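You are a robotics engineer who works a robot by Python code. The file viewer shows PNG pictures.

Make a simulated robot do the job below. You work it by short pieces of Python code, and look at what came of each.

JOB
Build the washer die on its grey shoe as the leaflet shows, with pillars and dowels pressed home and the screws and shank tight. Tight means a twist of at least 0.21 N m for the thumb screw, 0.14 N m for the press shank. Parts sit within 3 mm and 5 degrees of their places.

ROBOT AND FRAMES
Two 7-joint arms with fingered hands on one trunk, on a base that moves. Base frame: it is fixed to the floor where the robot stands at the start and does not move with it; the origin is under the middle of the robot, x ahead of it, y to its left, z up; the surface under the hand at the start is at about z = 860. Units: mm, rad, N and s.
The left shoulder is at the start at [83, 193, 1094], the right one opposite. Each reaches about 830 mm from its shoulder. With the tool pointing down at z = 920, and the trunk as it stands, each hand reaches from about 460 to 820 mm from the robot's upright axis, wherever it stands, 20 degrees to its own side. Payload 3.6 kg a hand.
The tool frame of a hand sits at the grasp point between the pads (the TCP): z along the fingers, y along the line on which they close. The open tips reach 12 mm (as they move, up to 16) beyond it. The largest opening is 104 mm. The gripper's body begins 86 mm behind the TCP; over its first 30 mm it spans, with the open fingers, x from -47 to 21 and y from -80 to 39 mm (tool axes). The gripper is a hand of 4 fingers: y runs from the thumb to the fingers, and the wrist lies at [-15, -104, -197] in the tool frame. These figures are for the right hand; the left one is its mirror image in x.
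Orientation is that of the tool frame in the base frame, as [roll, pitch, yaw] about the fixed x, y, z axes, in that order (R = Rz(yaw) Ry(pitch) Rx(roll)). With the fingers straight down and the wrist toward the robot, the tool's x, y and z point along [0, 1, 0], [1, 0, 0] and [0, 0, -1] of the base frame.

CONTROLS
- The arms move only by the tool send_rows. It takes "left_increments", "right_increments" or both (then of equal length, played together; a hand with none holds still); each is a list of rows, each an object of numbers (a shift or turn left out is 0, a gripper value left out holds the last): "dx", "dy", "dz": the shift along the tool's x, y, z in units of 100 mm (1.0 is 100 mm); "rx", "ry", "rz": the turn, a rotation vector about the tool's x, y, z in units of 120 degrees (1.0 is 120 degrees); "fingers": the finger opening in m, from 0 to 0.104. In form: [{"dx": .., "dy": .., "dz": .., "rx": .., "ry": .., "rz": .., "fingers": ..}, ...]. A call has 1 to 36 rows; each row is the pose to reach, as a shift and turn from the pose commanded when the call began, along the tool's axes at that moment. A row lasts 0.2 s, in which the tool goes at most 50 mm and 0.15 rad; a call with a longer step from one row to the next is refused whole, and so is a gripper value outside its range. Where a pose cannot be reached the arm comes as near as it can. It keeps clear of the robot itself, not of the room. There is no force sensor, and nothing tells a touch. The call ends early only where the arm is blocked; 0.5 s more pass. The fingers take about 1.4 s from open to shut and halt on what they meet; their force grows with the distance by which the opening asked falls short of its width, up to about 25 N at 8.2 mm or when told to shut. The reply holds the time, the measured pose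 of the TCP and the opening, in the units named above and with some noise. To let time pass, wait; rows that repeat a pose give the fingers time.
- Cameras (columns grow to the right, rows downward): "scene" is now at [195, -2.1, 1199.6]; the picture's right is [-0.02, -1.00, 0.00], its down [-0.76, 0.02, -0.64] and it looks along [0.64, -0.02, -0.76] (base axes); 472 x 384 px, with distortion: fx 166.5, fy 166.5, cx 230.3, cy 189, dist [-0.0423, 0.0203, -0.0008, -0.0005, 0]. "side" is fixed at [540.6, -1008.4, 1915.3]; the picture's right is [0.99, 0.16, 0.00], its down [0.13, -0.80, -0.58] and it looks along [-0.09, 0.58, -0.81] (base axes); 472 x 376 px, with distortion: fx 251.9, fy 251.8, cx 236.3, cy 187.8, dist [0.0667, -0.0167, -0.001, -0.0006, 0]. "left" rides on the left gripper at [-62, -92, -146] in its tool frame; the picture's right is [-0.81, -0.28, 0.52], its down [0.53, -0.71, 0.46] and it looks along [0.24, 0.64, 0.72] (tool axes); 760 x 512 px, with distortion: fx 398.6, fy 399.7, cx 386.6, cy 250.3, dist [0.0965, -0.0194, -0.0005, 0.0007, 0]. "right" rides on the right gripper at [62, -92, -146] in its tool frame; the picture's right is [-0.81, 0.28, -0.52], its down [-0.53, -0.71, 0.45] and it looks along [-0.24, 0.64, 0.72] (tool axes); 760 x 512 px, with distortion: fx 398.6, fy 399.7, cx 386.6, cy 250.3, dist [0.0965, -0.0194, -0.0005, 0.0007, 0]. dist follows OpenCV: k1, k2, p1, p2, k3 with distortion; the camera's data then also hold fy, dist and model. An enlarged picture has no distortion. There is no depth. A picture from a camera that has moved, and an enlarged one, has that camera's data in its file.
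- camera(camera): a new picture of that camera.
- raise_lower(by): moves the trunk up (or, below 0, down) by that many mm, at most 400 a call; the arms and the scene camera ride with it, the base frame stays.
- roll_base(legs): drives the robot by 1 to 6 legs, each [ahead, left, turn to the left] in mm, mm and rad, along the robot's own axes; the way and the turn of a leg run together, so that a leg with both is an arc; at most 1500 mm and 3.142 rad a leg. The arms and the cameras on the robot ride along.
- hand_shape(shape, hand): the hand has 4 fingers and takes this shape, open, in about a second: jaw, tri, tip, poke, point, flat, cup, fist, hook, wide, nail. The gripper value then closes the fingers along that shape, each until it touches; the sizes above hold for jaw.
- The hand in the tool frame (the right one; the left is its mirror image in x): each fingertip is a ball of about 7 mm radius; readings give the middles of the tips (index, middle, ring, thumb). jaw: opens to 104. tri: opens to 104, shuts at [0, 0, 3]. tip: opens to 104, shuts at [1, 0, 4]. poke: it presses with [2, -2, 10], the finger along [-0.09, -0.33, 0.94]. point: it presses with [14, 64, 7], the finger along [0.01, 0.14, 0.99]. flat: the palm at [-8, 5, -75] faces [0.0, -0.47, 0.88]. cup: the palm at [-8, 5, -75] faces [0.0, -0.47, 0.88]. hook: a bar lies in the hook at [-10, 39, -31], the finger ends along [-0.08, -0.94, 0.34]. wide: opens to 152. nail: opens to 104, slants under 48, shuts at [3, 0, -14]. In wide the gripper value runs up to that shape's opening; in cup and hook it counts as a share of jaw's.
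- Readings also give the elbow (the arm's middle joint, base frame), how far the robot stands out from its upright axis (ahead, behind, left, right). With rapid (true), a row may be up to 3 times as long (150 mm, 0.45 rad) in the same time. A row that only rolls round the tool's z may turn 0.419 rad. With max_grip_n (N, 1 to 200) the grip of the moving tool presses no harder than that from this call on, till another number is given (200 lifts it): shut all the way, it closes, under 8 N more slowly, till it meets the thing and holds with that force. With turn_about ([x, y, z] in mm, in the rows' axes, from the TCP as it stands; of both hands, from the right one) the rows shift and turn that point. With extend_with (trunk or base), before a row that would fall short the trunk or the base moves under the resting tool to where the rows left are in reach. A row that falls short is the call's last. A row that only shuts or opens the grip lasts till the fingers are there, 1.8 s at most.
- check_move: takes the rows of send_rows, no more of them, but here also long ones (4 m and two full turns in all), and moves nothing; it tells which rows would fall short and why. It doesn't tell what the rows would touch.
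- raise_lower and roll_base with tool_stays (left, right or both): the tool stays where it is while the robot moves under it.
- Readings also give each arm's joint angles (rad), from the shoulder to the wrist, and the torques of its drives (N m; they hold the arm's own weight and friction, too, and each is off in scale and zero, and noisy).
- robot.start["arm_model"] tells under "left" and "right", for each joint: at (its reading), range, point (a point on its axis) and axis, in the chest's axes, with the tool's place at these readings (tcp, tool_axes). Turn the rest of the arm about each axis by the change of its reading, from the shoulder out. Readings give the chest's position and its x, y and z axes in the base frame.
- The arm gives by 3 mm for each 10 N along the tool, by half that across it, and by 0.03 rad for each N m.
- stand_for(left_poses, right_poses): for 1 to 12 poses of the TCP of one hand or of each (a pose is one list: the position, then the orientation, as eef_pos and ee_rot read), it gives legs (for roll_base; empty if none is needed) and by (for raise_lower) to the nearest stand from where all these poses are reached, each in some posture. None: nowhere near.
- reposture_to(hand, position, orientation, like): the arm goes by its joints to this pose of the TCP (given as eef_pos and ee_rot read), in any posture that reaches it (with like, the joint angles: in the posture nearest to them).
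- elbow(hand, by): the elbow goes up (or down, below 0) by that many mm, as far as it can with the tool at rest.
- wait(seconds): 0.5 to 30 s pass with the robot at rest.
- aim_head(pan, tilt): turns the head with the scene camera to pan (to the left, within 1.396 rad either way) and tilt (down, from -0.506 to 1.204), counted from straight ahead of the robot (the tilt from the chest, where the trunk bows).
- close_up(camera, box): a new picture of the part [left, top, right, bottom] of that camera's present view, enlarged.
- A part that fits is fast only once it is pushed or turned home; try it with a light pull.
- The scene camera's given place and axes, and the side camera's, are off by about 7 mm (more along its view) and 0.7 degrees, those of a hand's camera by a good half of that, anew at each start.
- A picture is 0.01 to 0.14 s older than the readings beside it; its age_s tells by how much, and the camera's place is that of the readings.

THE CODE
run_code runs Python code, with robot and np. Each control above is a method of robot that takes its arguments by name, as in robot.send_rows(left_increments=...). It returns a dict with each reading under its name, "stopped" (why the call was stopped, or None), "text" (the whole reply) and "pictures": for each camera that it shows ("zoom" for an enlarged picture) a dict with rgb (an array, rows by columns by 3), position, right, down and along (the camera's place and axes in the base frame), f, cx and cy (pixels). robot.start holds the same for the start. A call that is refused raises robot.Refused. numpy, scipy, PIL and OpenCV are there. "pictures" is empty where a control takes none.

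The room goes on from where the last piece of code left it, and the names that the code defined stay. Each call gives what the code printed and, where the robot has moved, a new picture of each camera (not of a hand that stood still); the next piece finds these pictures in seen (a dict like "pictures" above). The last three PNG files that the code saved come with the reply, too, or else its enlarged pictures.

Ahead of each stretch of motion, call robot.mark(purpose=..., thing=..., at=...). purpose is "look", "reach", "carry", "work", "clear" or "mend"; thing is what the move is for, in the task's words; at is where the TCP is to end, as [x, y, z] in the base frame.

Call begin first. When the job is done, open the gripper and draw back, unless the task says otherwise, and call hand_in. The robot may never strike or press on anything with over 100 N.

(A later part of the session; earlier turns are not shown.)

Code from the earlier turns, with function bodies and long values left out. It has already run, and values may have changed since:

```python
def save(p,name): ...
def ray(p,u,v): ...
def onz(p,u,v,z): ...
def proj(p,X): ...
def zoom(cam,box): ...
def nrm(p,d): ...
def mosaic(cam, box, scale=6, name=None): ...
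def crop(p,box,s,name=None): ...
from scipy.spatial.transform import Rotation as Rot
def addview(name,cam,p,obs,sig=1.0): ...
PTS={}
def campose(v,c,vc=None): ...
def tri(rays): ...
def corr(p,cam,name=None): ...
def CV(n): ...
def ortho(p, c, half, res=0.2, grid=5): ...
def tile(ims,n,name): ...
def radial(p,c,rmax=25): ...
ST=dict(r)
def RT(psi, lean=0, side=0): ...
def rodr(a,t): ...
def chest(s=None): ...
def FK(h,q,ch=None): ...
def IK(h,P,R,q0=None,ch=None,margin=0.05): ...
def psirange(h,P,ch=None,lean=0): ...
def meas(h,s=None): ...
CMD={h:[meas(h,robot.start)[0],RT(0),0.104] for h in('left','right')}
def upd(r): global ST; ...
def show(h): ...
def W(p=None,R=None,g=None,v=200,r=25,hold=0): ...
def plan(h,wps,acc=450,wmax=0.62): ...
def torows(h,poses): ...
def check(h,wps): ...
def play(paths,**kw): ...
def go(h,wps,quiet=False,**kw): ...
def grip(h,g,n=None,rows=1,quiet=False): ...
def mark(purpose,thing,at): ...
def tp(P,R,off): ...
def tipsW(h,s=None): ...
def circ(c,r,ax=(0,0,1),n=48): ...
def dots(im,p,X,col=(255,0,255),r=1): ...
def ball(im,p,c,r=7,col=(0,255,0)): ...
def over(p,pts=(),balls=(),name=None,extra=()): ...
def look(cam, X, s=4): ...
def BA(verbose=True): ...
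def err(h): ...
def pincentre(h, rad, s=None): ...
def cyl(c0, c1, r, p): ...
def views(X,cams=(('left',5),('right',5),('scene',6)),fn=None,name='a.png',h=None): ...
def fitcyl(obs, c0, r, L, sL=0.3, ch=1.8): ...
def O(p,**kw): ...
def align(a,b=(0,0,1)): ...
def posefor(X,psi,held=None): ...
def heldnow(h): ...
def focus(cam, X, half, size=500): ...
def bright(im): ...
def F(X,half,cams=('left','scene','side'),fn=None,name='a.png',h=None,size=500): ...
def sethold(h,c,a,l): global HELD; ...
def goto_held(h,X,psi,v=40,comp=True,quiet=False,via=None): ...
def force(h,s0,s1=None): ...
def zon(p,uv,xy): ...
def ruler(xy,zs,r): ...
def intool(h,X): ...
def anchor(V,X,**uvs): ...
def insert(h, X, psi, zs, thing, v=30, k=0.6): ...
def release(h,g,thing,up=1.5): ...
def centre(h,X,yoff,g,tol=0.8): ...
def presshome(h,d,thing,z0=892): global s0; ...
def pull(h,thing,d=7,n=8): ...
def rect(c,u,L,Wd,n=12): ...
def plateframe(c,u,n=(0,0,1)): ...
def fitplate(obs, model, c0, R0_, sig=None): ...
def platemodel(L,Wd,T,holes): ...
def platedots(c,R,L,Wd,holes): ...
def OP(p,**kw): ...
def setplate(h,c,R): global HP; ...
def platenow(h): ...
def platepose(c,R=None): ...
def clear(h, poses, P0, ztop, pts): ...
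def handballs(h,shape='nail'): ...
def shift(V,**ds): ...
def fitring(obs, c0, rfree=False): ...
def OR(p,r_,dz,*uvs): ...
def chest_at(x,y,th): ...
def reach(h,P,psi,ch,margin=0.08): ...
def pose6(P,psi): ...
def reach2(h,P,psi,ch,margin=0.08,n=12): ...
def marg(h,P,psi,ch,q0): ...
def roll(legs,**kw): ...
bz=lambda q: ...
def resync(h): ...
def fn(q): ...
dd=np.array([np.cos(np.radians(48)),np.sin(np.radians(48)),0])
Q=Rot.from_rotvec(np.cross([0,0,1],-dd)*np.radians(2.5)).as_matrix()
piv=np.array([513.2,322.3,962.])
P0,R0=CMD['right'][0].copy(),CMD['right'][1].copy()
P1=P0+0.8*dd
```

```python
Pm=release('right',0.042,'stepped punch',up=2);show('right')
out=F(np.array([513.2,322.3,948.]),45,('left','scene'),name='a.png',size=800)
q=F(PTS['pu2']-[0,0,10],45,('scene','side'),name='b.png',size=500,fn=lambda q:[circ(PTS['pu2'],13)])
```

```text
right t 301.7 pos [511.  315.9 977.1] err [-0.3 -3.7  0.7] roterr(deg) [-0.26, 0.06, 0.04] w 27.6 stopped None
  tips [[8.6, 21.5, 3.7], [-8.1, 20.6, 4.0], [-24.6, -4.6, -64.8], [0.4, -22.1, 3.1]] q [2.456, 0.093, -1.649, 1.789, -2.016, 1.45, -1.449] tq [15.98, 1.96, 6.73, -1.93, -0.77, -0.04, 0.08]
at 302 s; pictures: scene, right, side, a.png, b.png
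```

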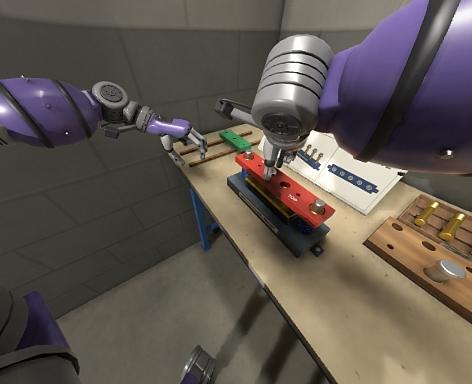

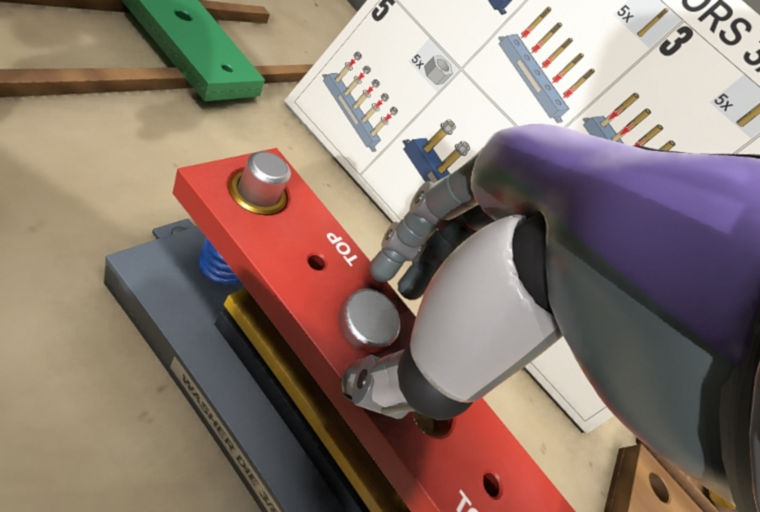

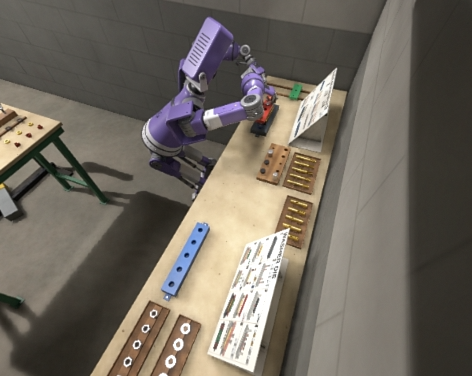

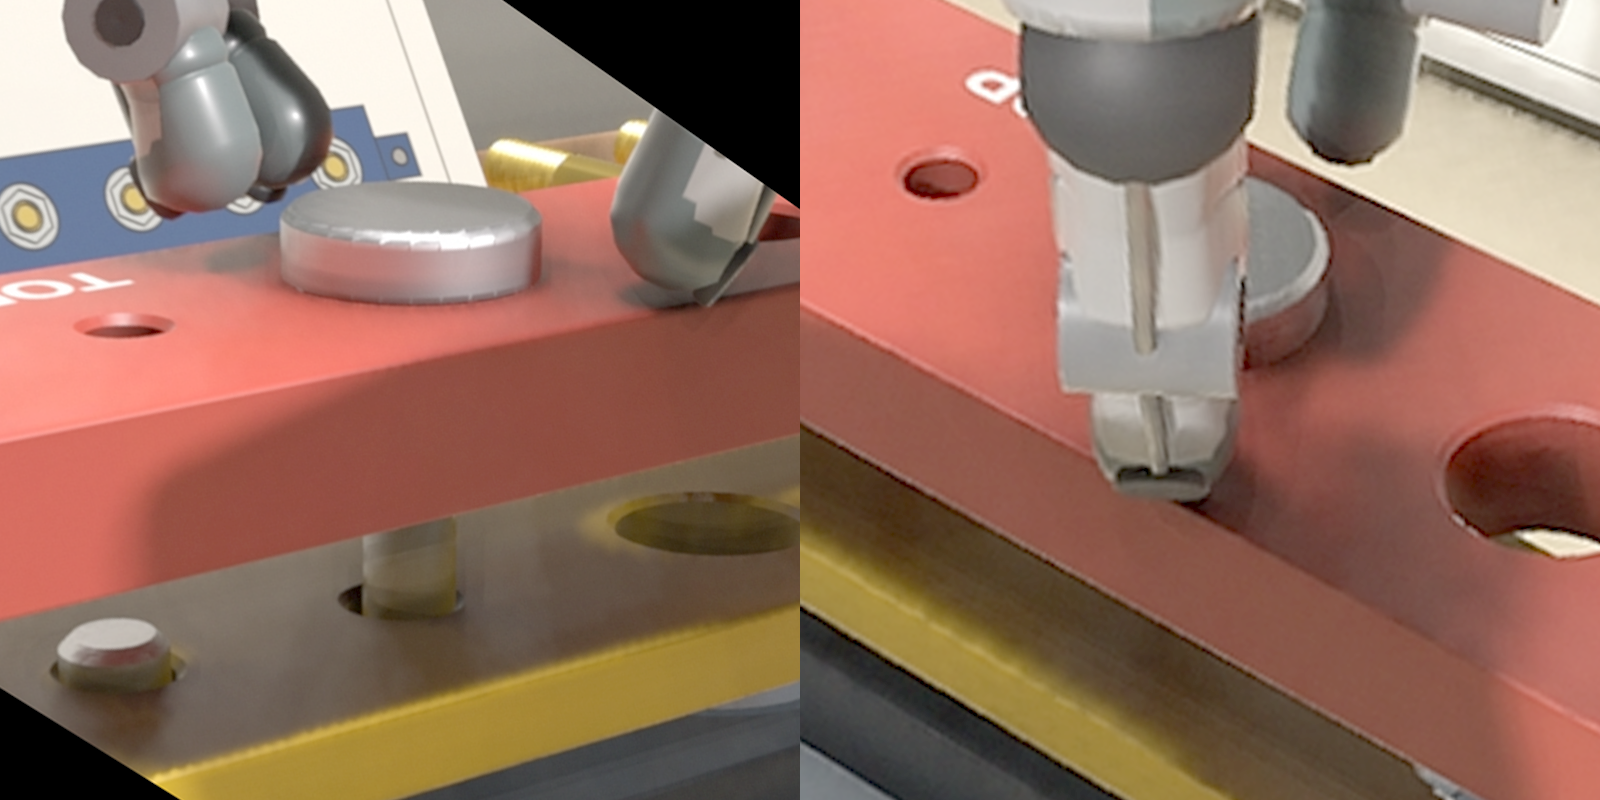

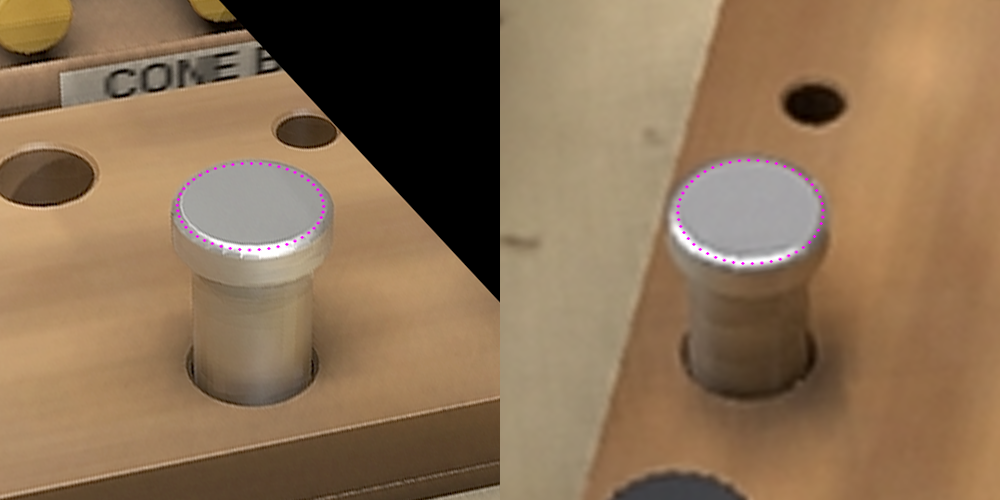

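```python
p=PTS['pu2'].copy()
wps=[W((512,316,1005),g=0.046,v=120,r=20),W((545,170,1035),RT(10),v=260,r=60),W((p[0]+0.3,p[1]+0.3,975),RT(5),v=260,r=35),W((p[0]+0.3,p[1]+0.3,929),v=110)]
check('right',wps)
mark('reach','large punch',[p[0],p[1],916.5])
go('right',wps)
q=F(p,35,('right','scene','side'),name='a.png',size=500,h='right',fn=lambda q:[circ(p,13)])
```

```text
12 rows: every row is in reach
right fingertips at the last pose, as now bent (base frame): [[591.0, -13.0, 926.0], [593.0, -30.0, 926.0], [560.0, -50.0, 989.0], [536.0, -27.0, 927.0]]
Traceback (most recent call last):
  File "code135", line 5, in <module>
    go('right',wps)
    ~~^^^^^^^^^^^^^
  File "code12", line 61, in go
    r=play({h:plan(h,wps)},**kw)
  File "code12", line 55, in play
    r=upd(robot.send_rows(**{h+'_increments':torows(h,p[a:a+36]) for h,p in paths.items()},**kw))
          ~~~~~~~~~~~~~~~^^^^^^^^^^^^^^^^^^^^^^^^^^^^^^^^^^^^^^^^^^^^^^^^^^^^^^^^^^^^^^^^^^^^^^^
Refused: row 4 steps farther than a row can; nothing moved
at 302 s; pictures: scene, side
```

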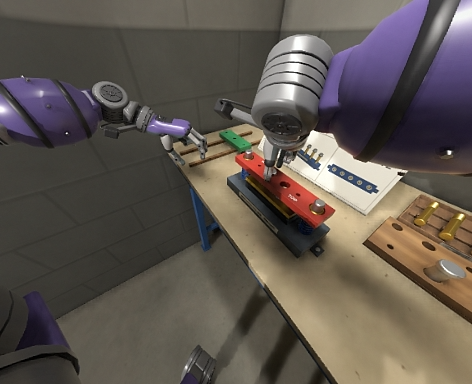

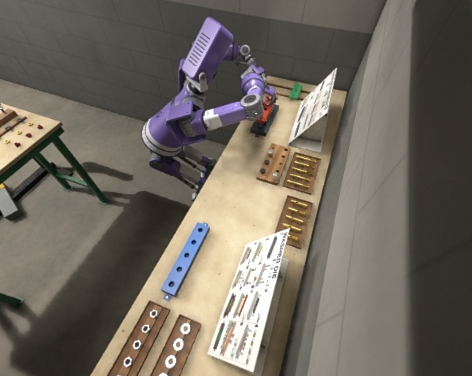

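```python
wps=[W((512,316,1005),g=0.046,v=120,r=20),W((545,170,1035),RT(10),v=225,r=60),W((p[0]+0.3,p[1]+0.3,975),RT(5),v=225,r=35),W((p[0]+0.3,p[1]+0.3,929),v=110)]
go('right',wps)
q=F(p,35,('right','scene','side'),name='a.png',size=500,h='right',fn=lambda q:[circ(p,13)])
```

```text
right t 305.0 pos [565.6 -24.  928.2] err [-0.  -1.9 -0.8] roterr(deg) [-0.22, -0.11, 0.05] w 45.9 stopped None
  tips [[8.5, 30.1, 3.1], [-8.0, 29.8, 4.0], [-25.4, -6.5, -55.6], [-0.1, -31.5, 3.5]] q [2.452, 1.14, -1.772, 2.267, -2.047, 1.335, -1.855] tq [11.07, -1.44, 6.73, -1.41, -0.74, -0.32, 0.13]
at 305 s; pictures: scene, right, side, a.png
```

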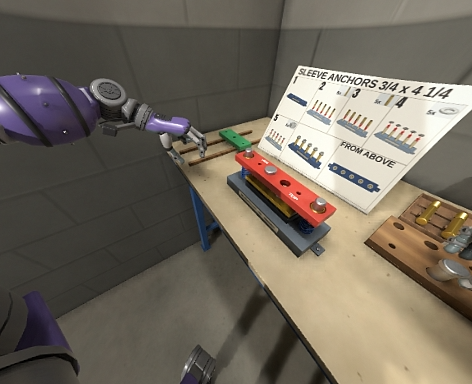

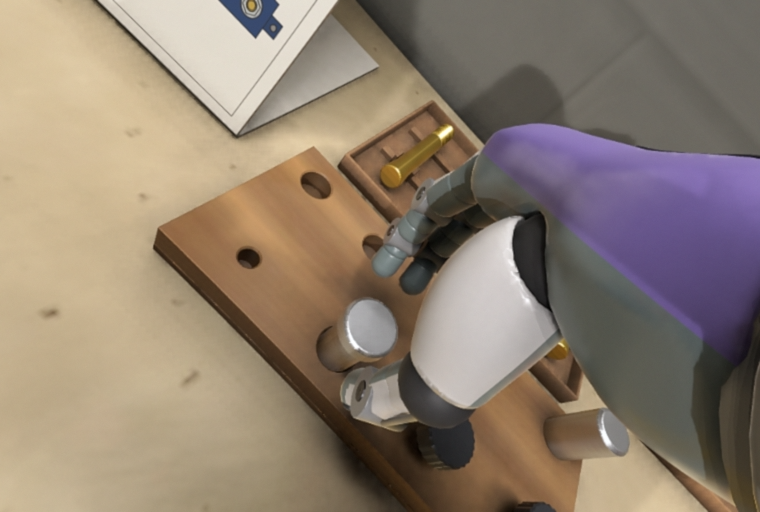

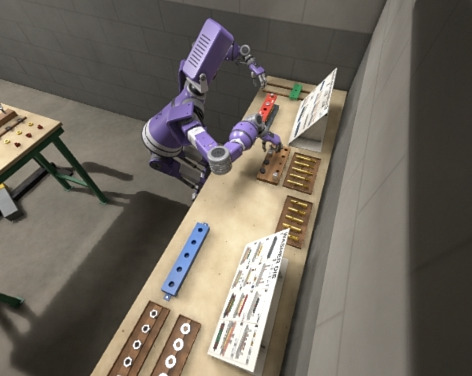

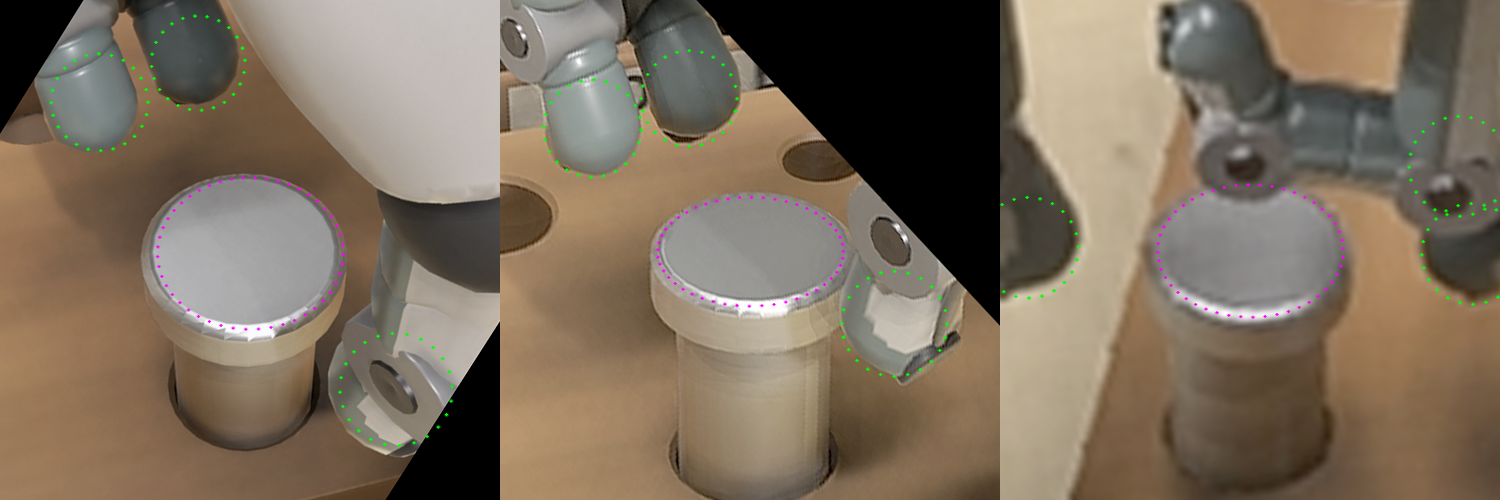

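```python
go('right',[W((565.2,-20.6,918),g=0.039,v=50)])
grip('right',0.010,8)
c=pincentre('right',14);print(c)
q=F(p,35,('right','scene','side'),name='a.png',size=500,h='right',fn=lambda q:[circ(p,13)])
# look at the screws and shank while the hand is here
G={}
for k in ['sc1','sc2','shank']:
    G[k]=focus('right',PTS[k]-[0,0,10],35,500)
tile([bright(G[k]['rgb']) for k in G],3,'b.png')
```

```text
right t 305.9 pos [563.3 -23.1 920.3] err [-1.9 -2.5  2.3] roterr(deg) [-0.22, -0.11, 0.05] w 36.7 stopped None
  tips [[8.3, 26.7, 3.7], [-8.1, 26.1, 3.9], [-25.4, -6.5, -55.6], [-0.4, -25.6, 2.7]] q [2.429, 1.136, -1.78, 2.276, -2.079, 1.328, -1.836] tq [11.22, -2.13, 6.76, -0.58, -0.71, -0.2, 0.15]
right t 307.0 pos [563.3 -23.  919.9] err [-1.9 -2.4  1.9] roterr(deg) [-0.22, -0.11, 0.05] w 24.2 stopped None
  tips [[9.5, 19.2, 3.5], [-9.2, 19.3, 3.6], [-24.6, -6.9, -59.7], [0.2, -19.6, 3.2]] q [2.428, 1.136, -1.78, 2.276, -2.079, 1.326, -1.834] tq [12.52, -1.79, 7.17, -0.8, -0.61, -0.21, 0.09]
[ 0.1  1.  20.6]
at 307 s; pictures: scene, right, side, a.png, b.png
```

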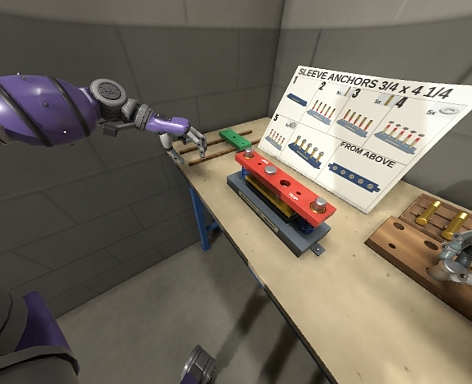

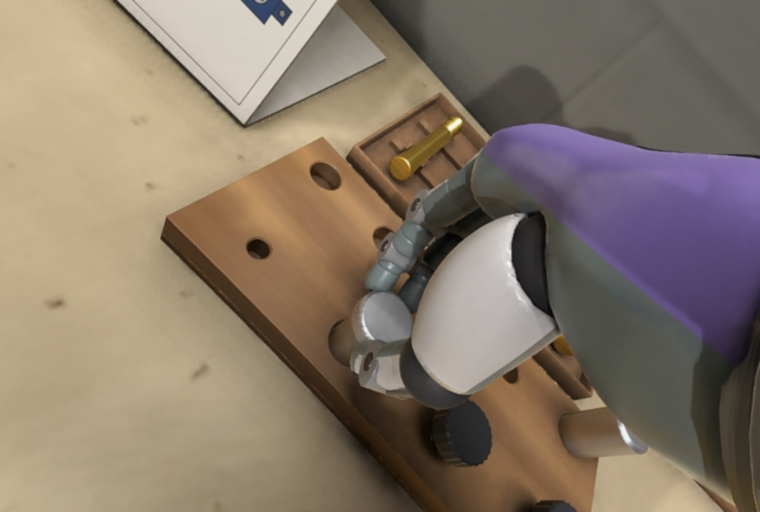

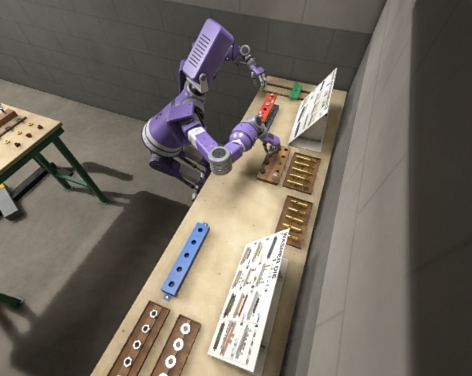

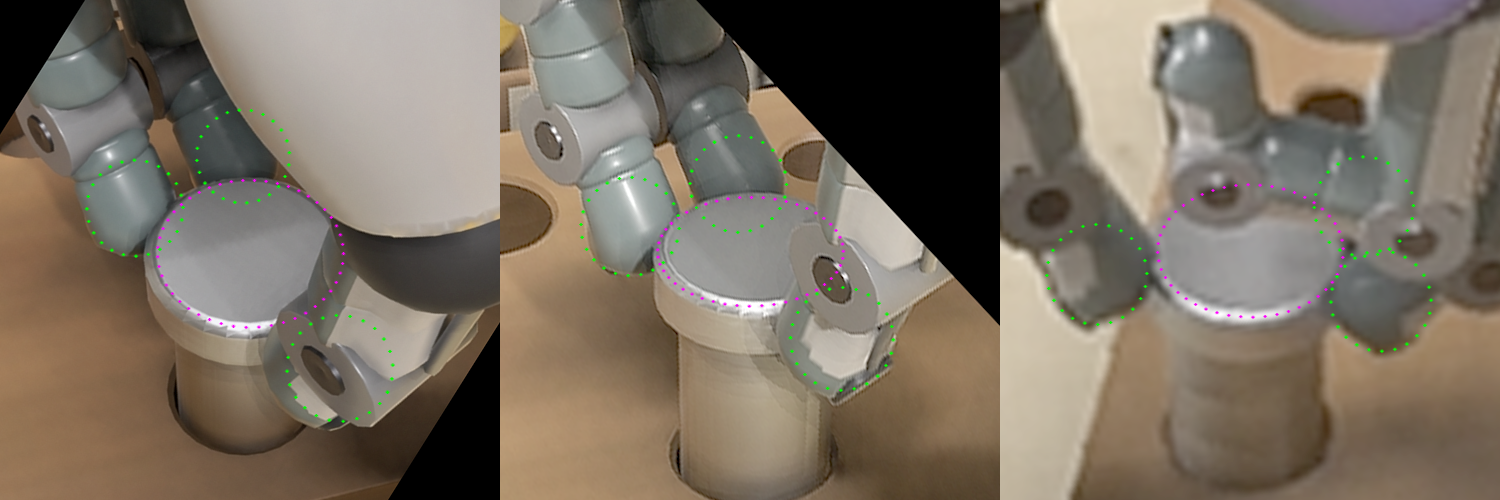

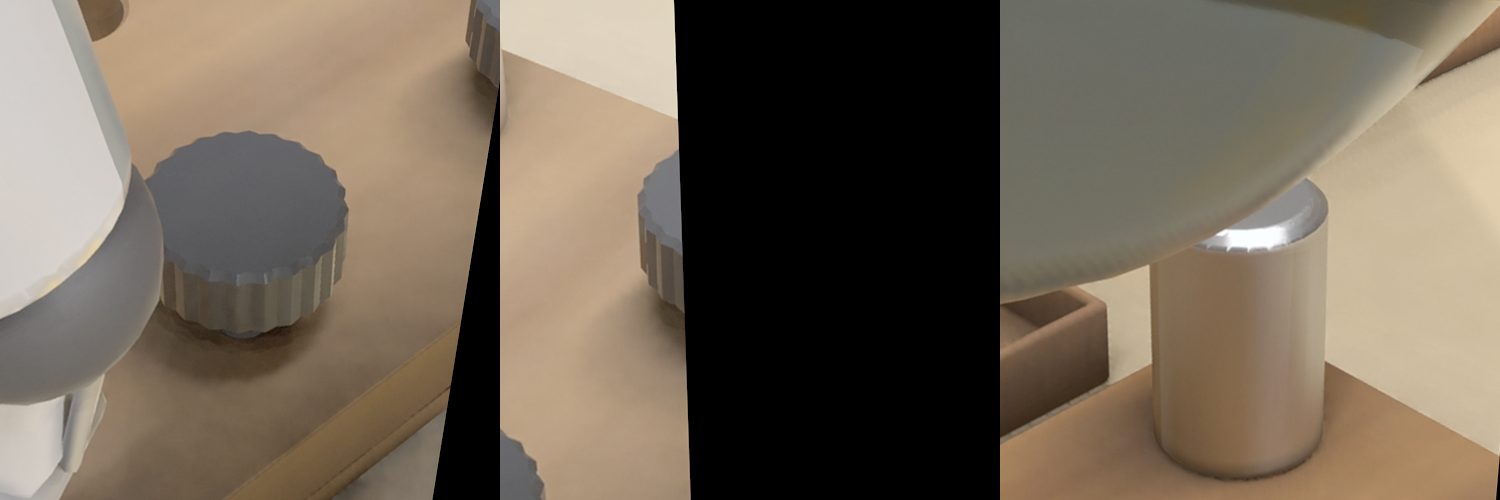

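```python
mark('reach','large punch',[564.5,-22.5,917.3])
P0=CMD['right'][0].copy();R0=CMD['right'][1]
play({'right':[(P0,R0,0.031),(P0+[0.8,0.3,-2.6],R0,0.031)]});show('right')
grip('right',0.010,8)
c=pincentre('right',14);print(c)
q=F(p,35,('right','scene','side'),name='a.png',size=500,h='right',fn=lambda q:[circ(p,13)])
```

```text
right t 308.3 pos [565.2 -22.1 915.4] err [-0.8 -1.8  0. ] roterr(deg) [-0.11, -0.1, 0.05] w 31.6 stopped None
  tips [[8.6, 21.9, 4.1], [-9.0, 21.8, 3.9], [-25.0, -6.7, -56.6], [0.3, -23.0, 3.7]] q [2.421, 1.133, -1.784, 2.272, -2.087, 1.323, -1.831] tq [11.42, -2.28, 6.76, -1.01, -0.73, -0.3, 0.17]
right t 309.4 pos [565.3 -22.1 915.4] err [-0.7 -1.8  0. ] roterr(deg) [-0.11, -0.1, 0.05] w 23.4 stopped None
  tips [[9.3, 17.6, 3.0], [-9.0, 19.6, 3.5], [-25.9, -6.4, -60.9], [-0.5, -18.5, 3.1]] q [2.421, 1.133, -1.784, 2.272, -2.089, 1.323, -1.831] tq [11.91, -1.87, 6.81, -0.95, -0.59, -0.26, 0.13]
[-1.7  1.2 19.8]
at 309 s; pictures: scene, side, a.png
```

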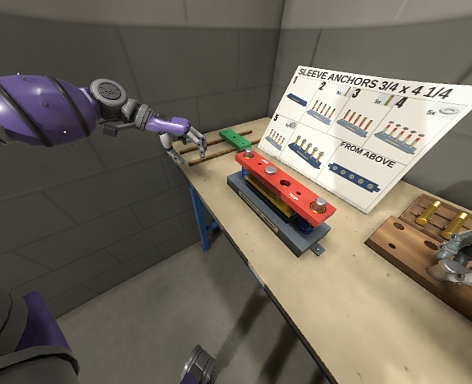

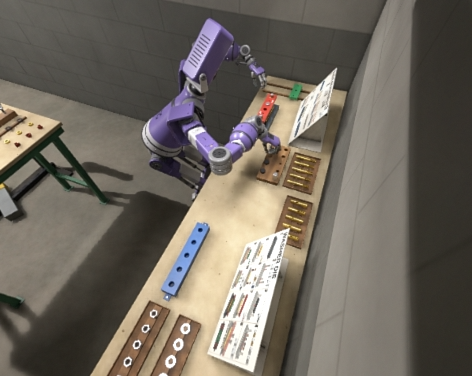

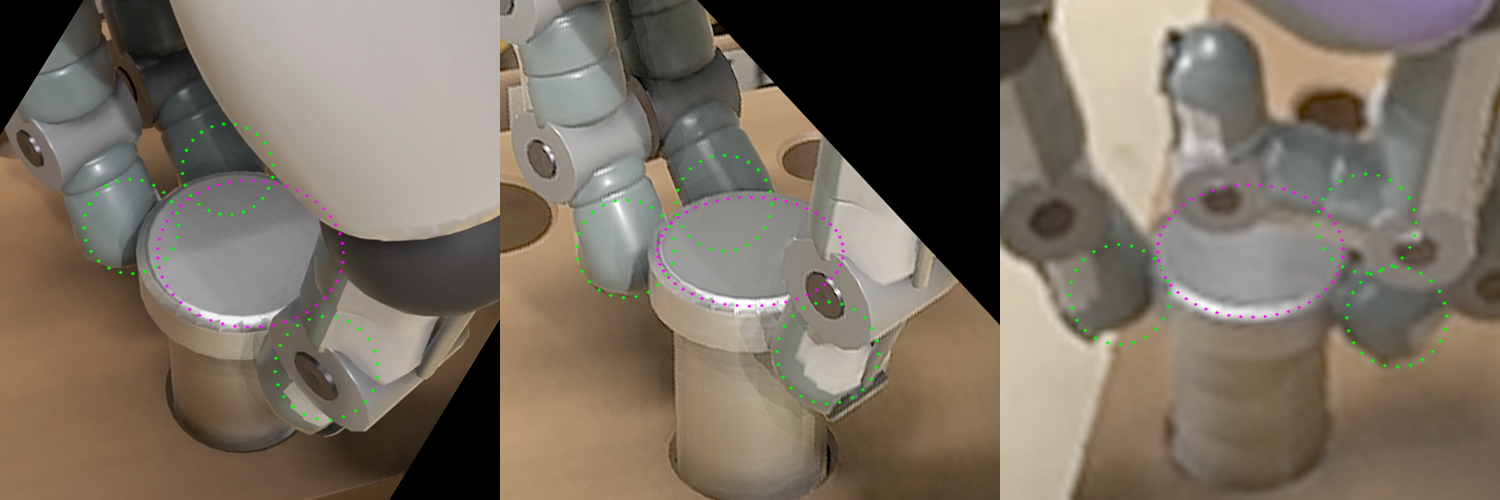

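```python
HELD=dict(b=np.array([0,0.5,50.7]),a=np.array([0,0,1.]),L=54)
rD=PTS['rD'].copy();P0=CMD['right'][0].copy()
Pp,Rp=posefor([rD[0],rD[1],967],15);Pp=Pp+[0.6,1.8,0]
wps=[W(P0+[0,0,24],v=60,r=5),W(P0+[0,0,70],v=160,r=30),W((545,170,1062),RT(10),v=220,r=60),W(Pp+[0,0,25],Rp,v=200,r=18),W(Pp,v=70)]
mark('carry','large punch',[rD[0],rD[1],974])
go('right',wps)
top,a,b=heldnow('right');print(top,a,b)
out=F(np.array([rD[0],rD[1],975.]),55,('left','scene','side','right'),name='a.png',size=500,fn=lambda q:[circ(rD,12.3),circ(b,10.5,a)])
```

```text
right t 312.6 pos [ 503.4  274.7 1018.2] err [ 0.3 -2.4  0.5] roterr(deg) [-0.18, 0.22, -0.09] w 22.9 stopped None
  tips [[9.3, 17.6, 3.0], [-9.0, 19.6, 3.5], [-25.3, -4.4, -65.0], [-0.6, -19.6, 2.7]] q [2.59, 0.18, -1.606, 1.806, -1.785, 1.501, -1.574] tq [15.9, 2.26, 7.04, -2.63, -0.96, -0.17, 0.14]
[ 503.9  274.8 1021.5] [-0. -0. -1.] [503.7 274.7 967.5]
at 313 s; pictures: scene, right, side, a.png
```

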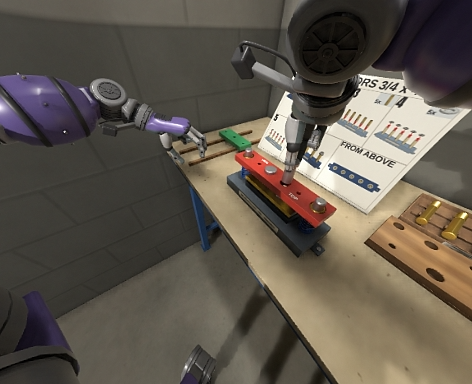

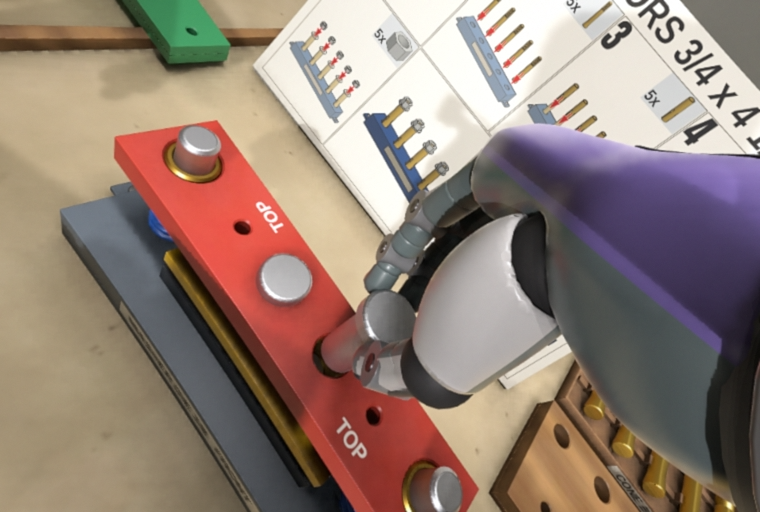

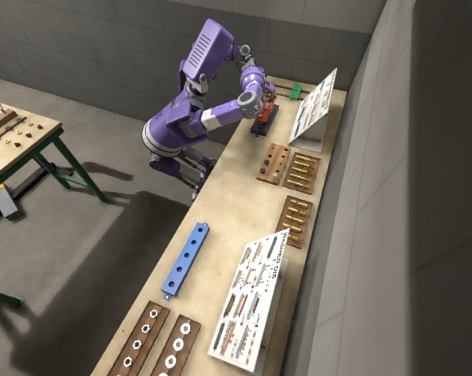

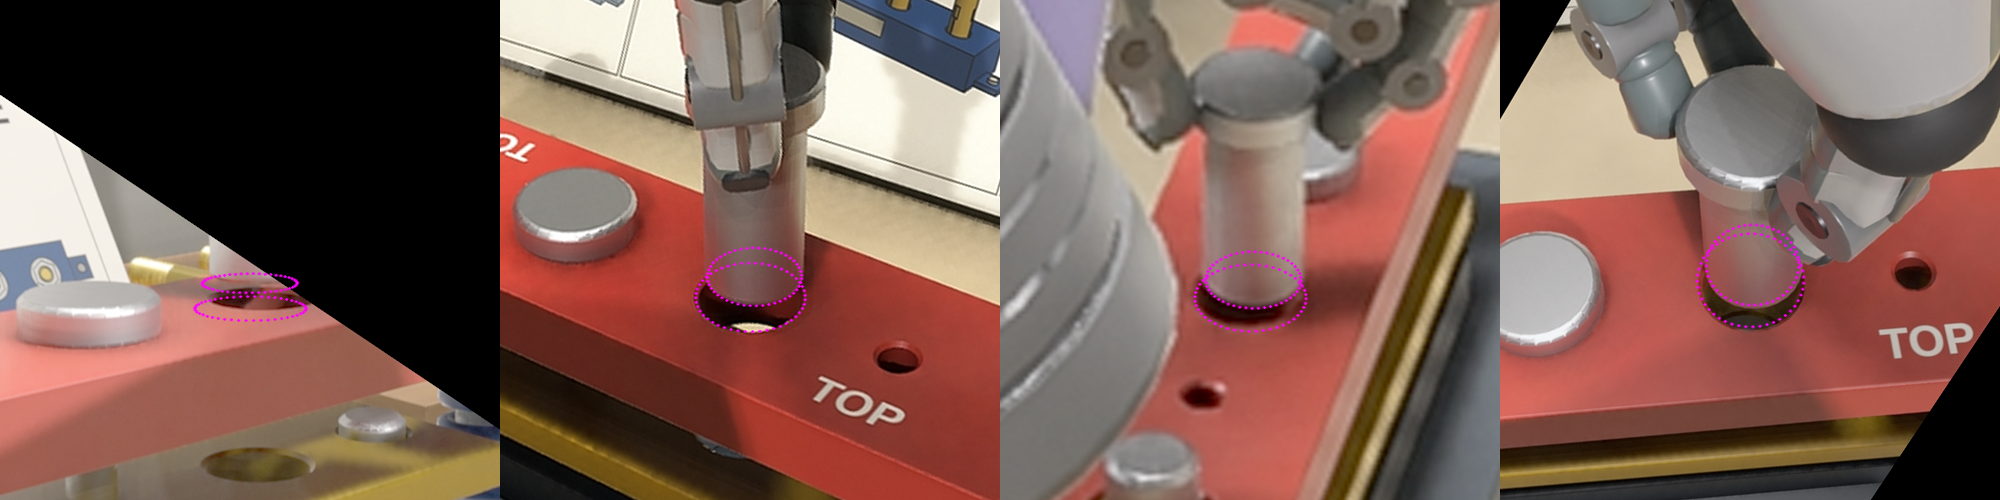

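```python
out=F(np.array([rD[0],rD[1],966.]),20,('left','scene','side','right'),name='a.png',size=500)
for c,q in out.items(): print(c, round(np.degrees(np.arctan2(q['right'][1],q['right'][0]))))
```

```text
left -146
scene -70
side 2
right -108
at 313 s; pictures: a.png
```

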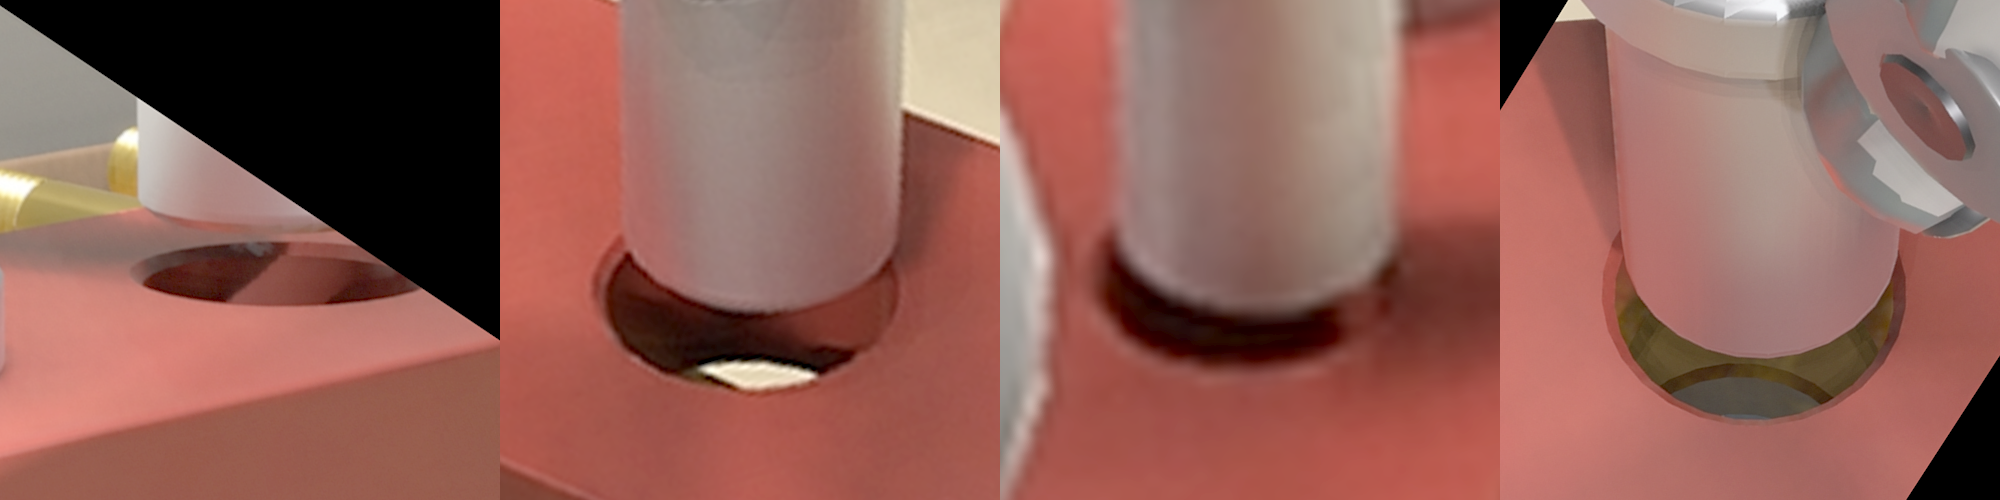

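```python
P0=CMD['right'][0].copy();Pm0=meas('right')[0].copy();want=Pm0+[-1.1,0.75,0]
s0=ST
go('right',[W(P0+[-1.0,0.8,-2.5],v=15)])
e=want-meas('right')[0];print('left over',e)
P1=CMD['right'][0]+0.7*e*[1,1,0]
go('right',[W(P1+[0,0,-1],v=12,r=1),W(P1+[0,0,-10],v=25)])
print(want-meas('right')[0],force('right',s0))
out=F(np.array([rD[0],rD[1],966.]),20,('left','scene','side','right'),name='a.png',size=500)
```

```text
right t 313.2 pos [ 500.   274.3 1014.8] err [-2.1 -3.6 -0.4] roterr(deg) [-0.18, 0.22, -0.09] w 22.8 stopped None
  tips [[9.3, 17.6, 3.0], [-9.0, 19.6, 3.5], [-25.3, -4.4, -65.0], [-0.6, -19.6, 2.7]] q [2.587, 0.18, -1.609, 1.815, -1.789, 1.499, -1.566] tq [16.23, 1.85, 7.22, -2.69, -0.8, -0.13, 0.11]
left over [2.3 1.1 3.4]
right t 314.1 pos [ 503.2  276.1 1006.4] err [-0.5 -2.6  1.2] roterr(deg) [-0.21, 0.34, -0.09] w 23.4 stopped None
  tips [[9.3, 17.6, 3.0], [-9.0, 19.6, 3.5], [-25.3, -4.4, -65.0], [-1.3, -18.9, 2.3]] q [2.571, 0.175, -1.623, 1.819, -1.808, 1.491, -1.555] tq [15.29, 1.95, 7.16, -2.67, -1.0, -0.18, 0.18]
[-0.9 -0.7 11.8] [ 0.2  1.1 -1. ]
at 314 s; pictures: scene, right, side, a.png
```

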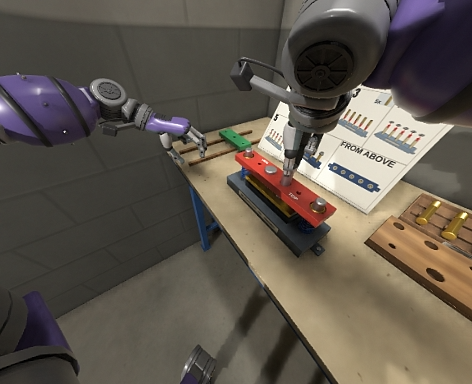

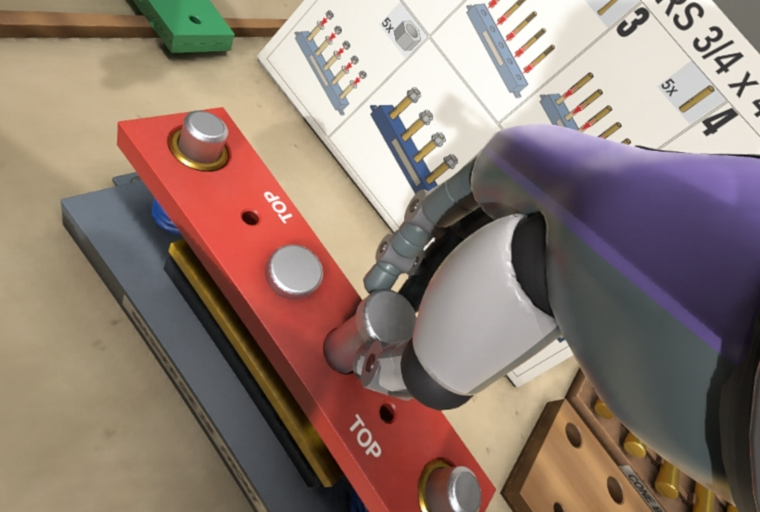

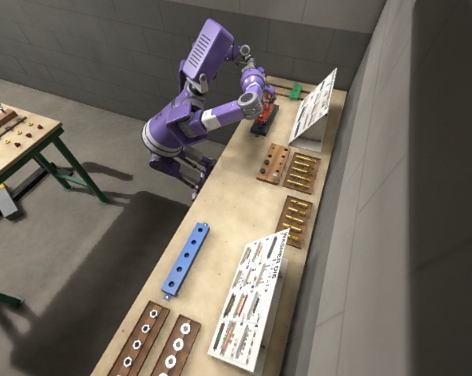

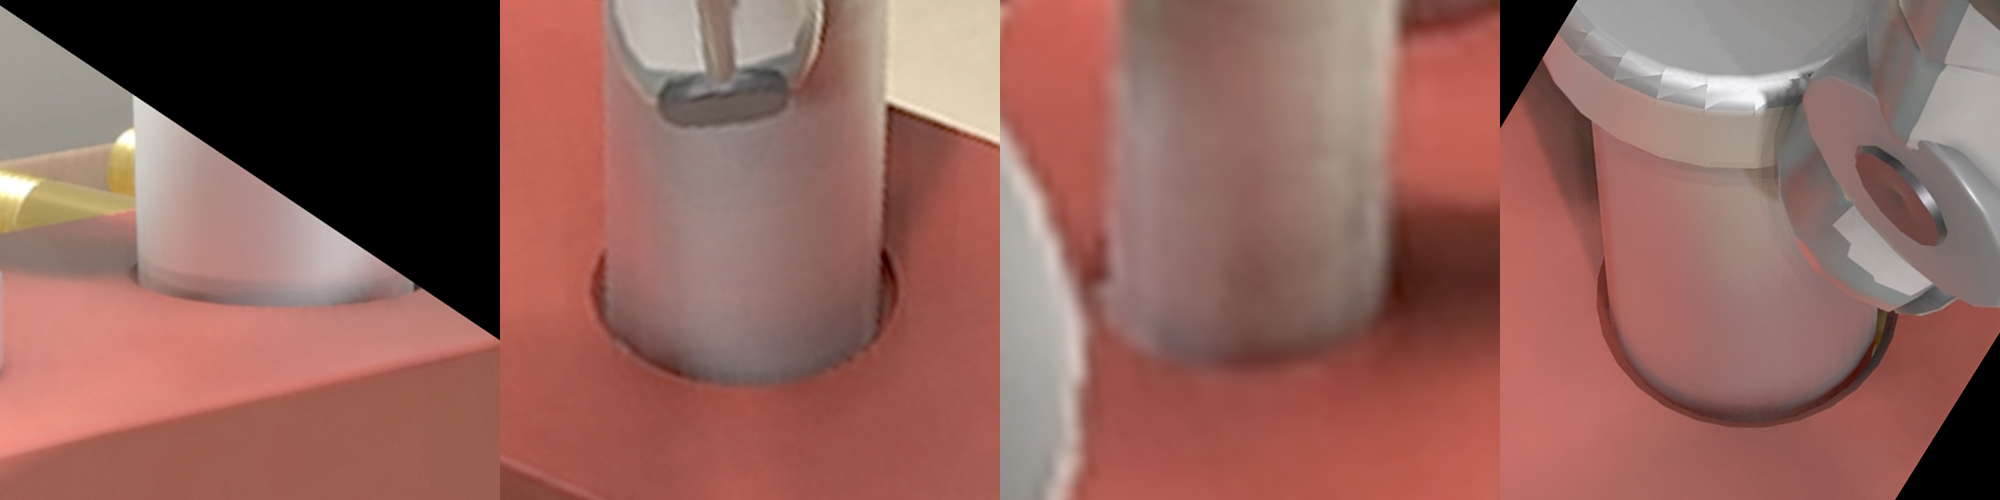

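```python
P0=CMD['right'][0].copy()
go('right',[W([P0[0]-0.3,P0[1]-0.4,975.0],v=45)])
print(force('right',s0))
out=F(np.array([rD[0],rD[1],940.]),30,('left',),name='a.png',size=900)
out=F(np.array([rD[0],rD[1],966.]),25,('scene','side','right'),name='b.png',size=500)
```

```text
right t 315.3 pos [503.  275.5 974.8] err [-0.4 -2.8 -0.2] roterr(deg) [-0.18, 0.22, -0.09] w 22.6 stopped None
  tips [[9.3, 17.6, 3.0], [-9.0, 19.6, 3.5], [-25.3, -4.4, -65.0], [0.4, -18.6, 4.2]] q [2.524, 0.173, -1.667, 1.857, -1.871, 1.464, -1.503] tq [15.9, 1.9, 7.58, -2.44, -0.99, -0.12, 0.21]
[-0.9  0.4  0.6]
at 315 s; pictures: scene, right, side, a.png, b.png
```

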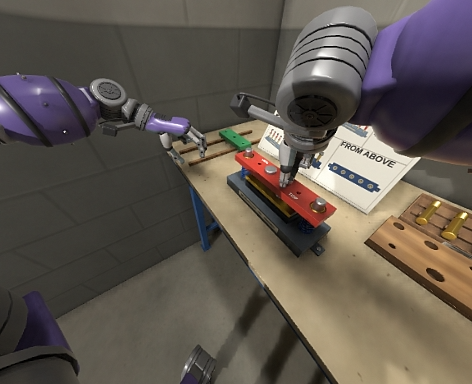

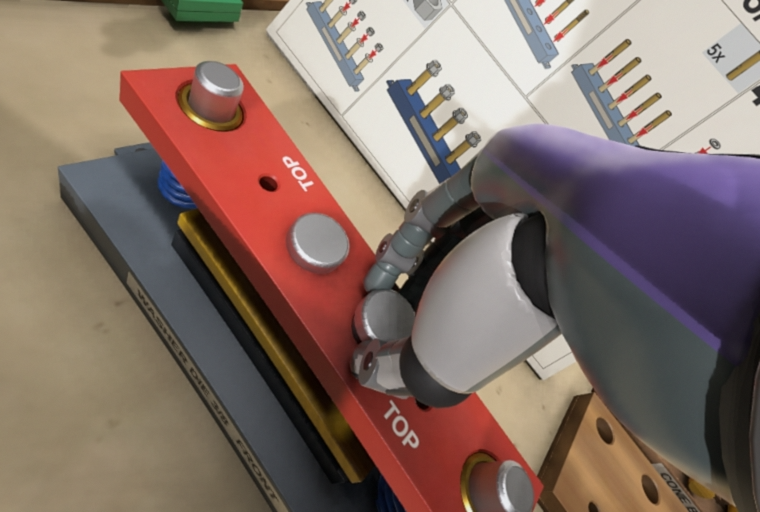

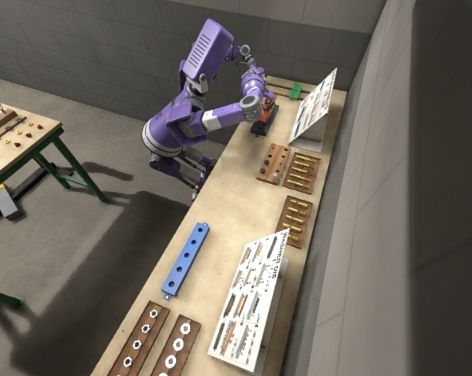

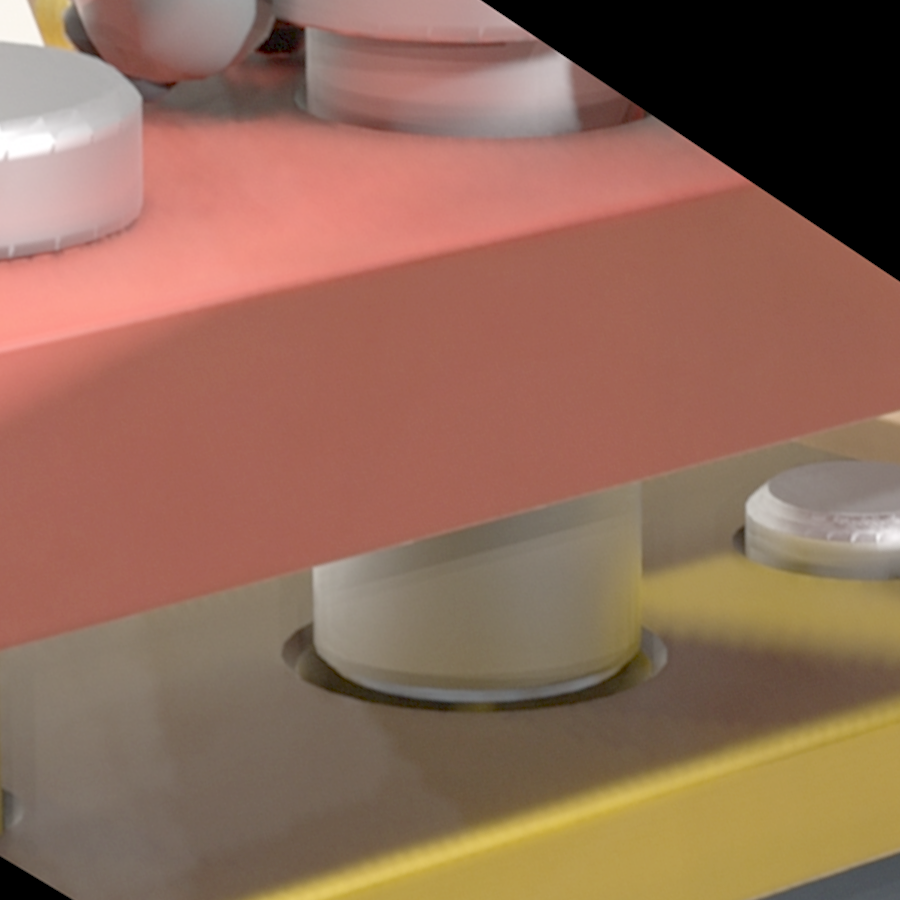

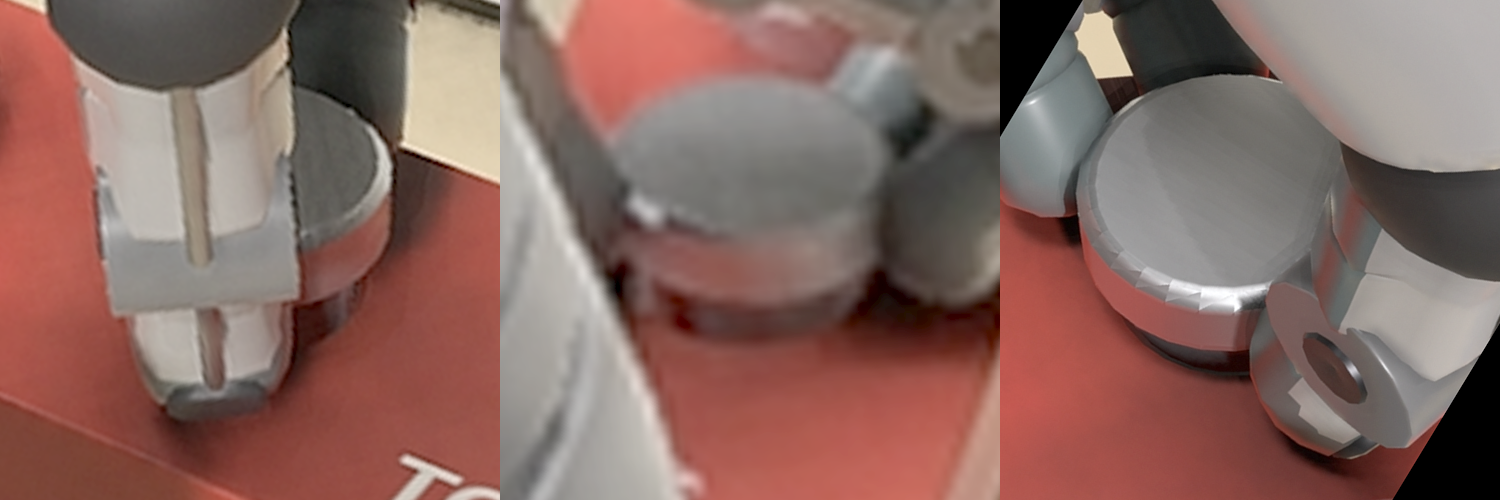

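```python
P0=CMD['right'][0].copy();R0=CMD['right'][1]
play({'right':[(P0-[0,0,1.6],R0,0.010)]})
mark('clear','large punch',P0+[0,0,1])
play({'right':[(P0-[0,0,1.0],R0,0.033),(P0+[0,0,1],R0,0.044)]});show('right')
out=F(np.array([rD[0],rD[1],940.]),30,('left',),name='a.png',size=600)
out=F(np.array([rD[0]+5,rD[1]+22,966.]),50,('scene','side','right'),name='b.png',size=600)
```

```text
right t 317.5 pos [501.3 275.9 975.5] err [-2.1 -2.4 -0.5] roterr(deg) [-0.18, 0.22, -0.09] w 42.9 stopped None
  tips [[8.8, 29.2, 4.6], [-8.8, 29.0, 3.2], [-24.9, -6.8, -57.5], [0.0, -30.0, 3.2]] q [2.525, 0.173, -1.665, 1.855, -1.869, 1.466, -1.504] tq [14.91, 2.15, 6.79, -2.4, -0.78, -0.09, 0.21]
at 317 s; pictures: scene, right, side, a.png, b.png
```

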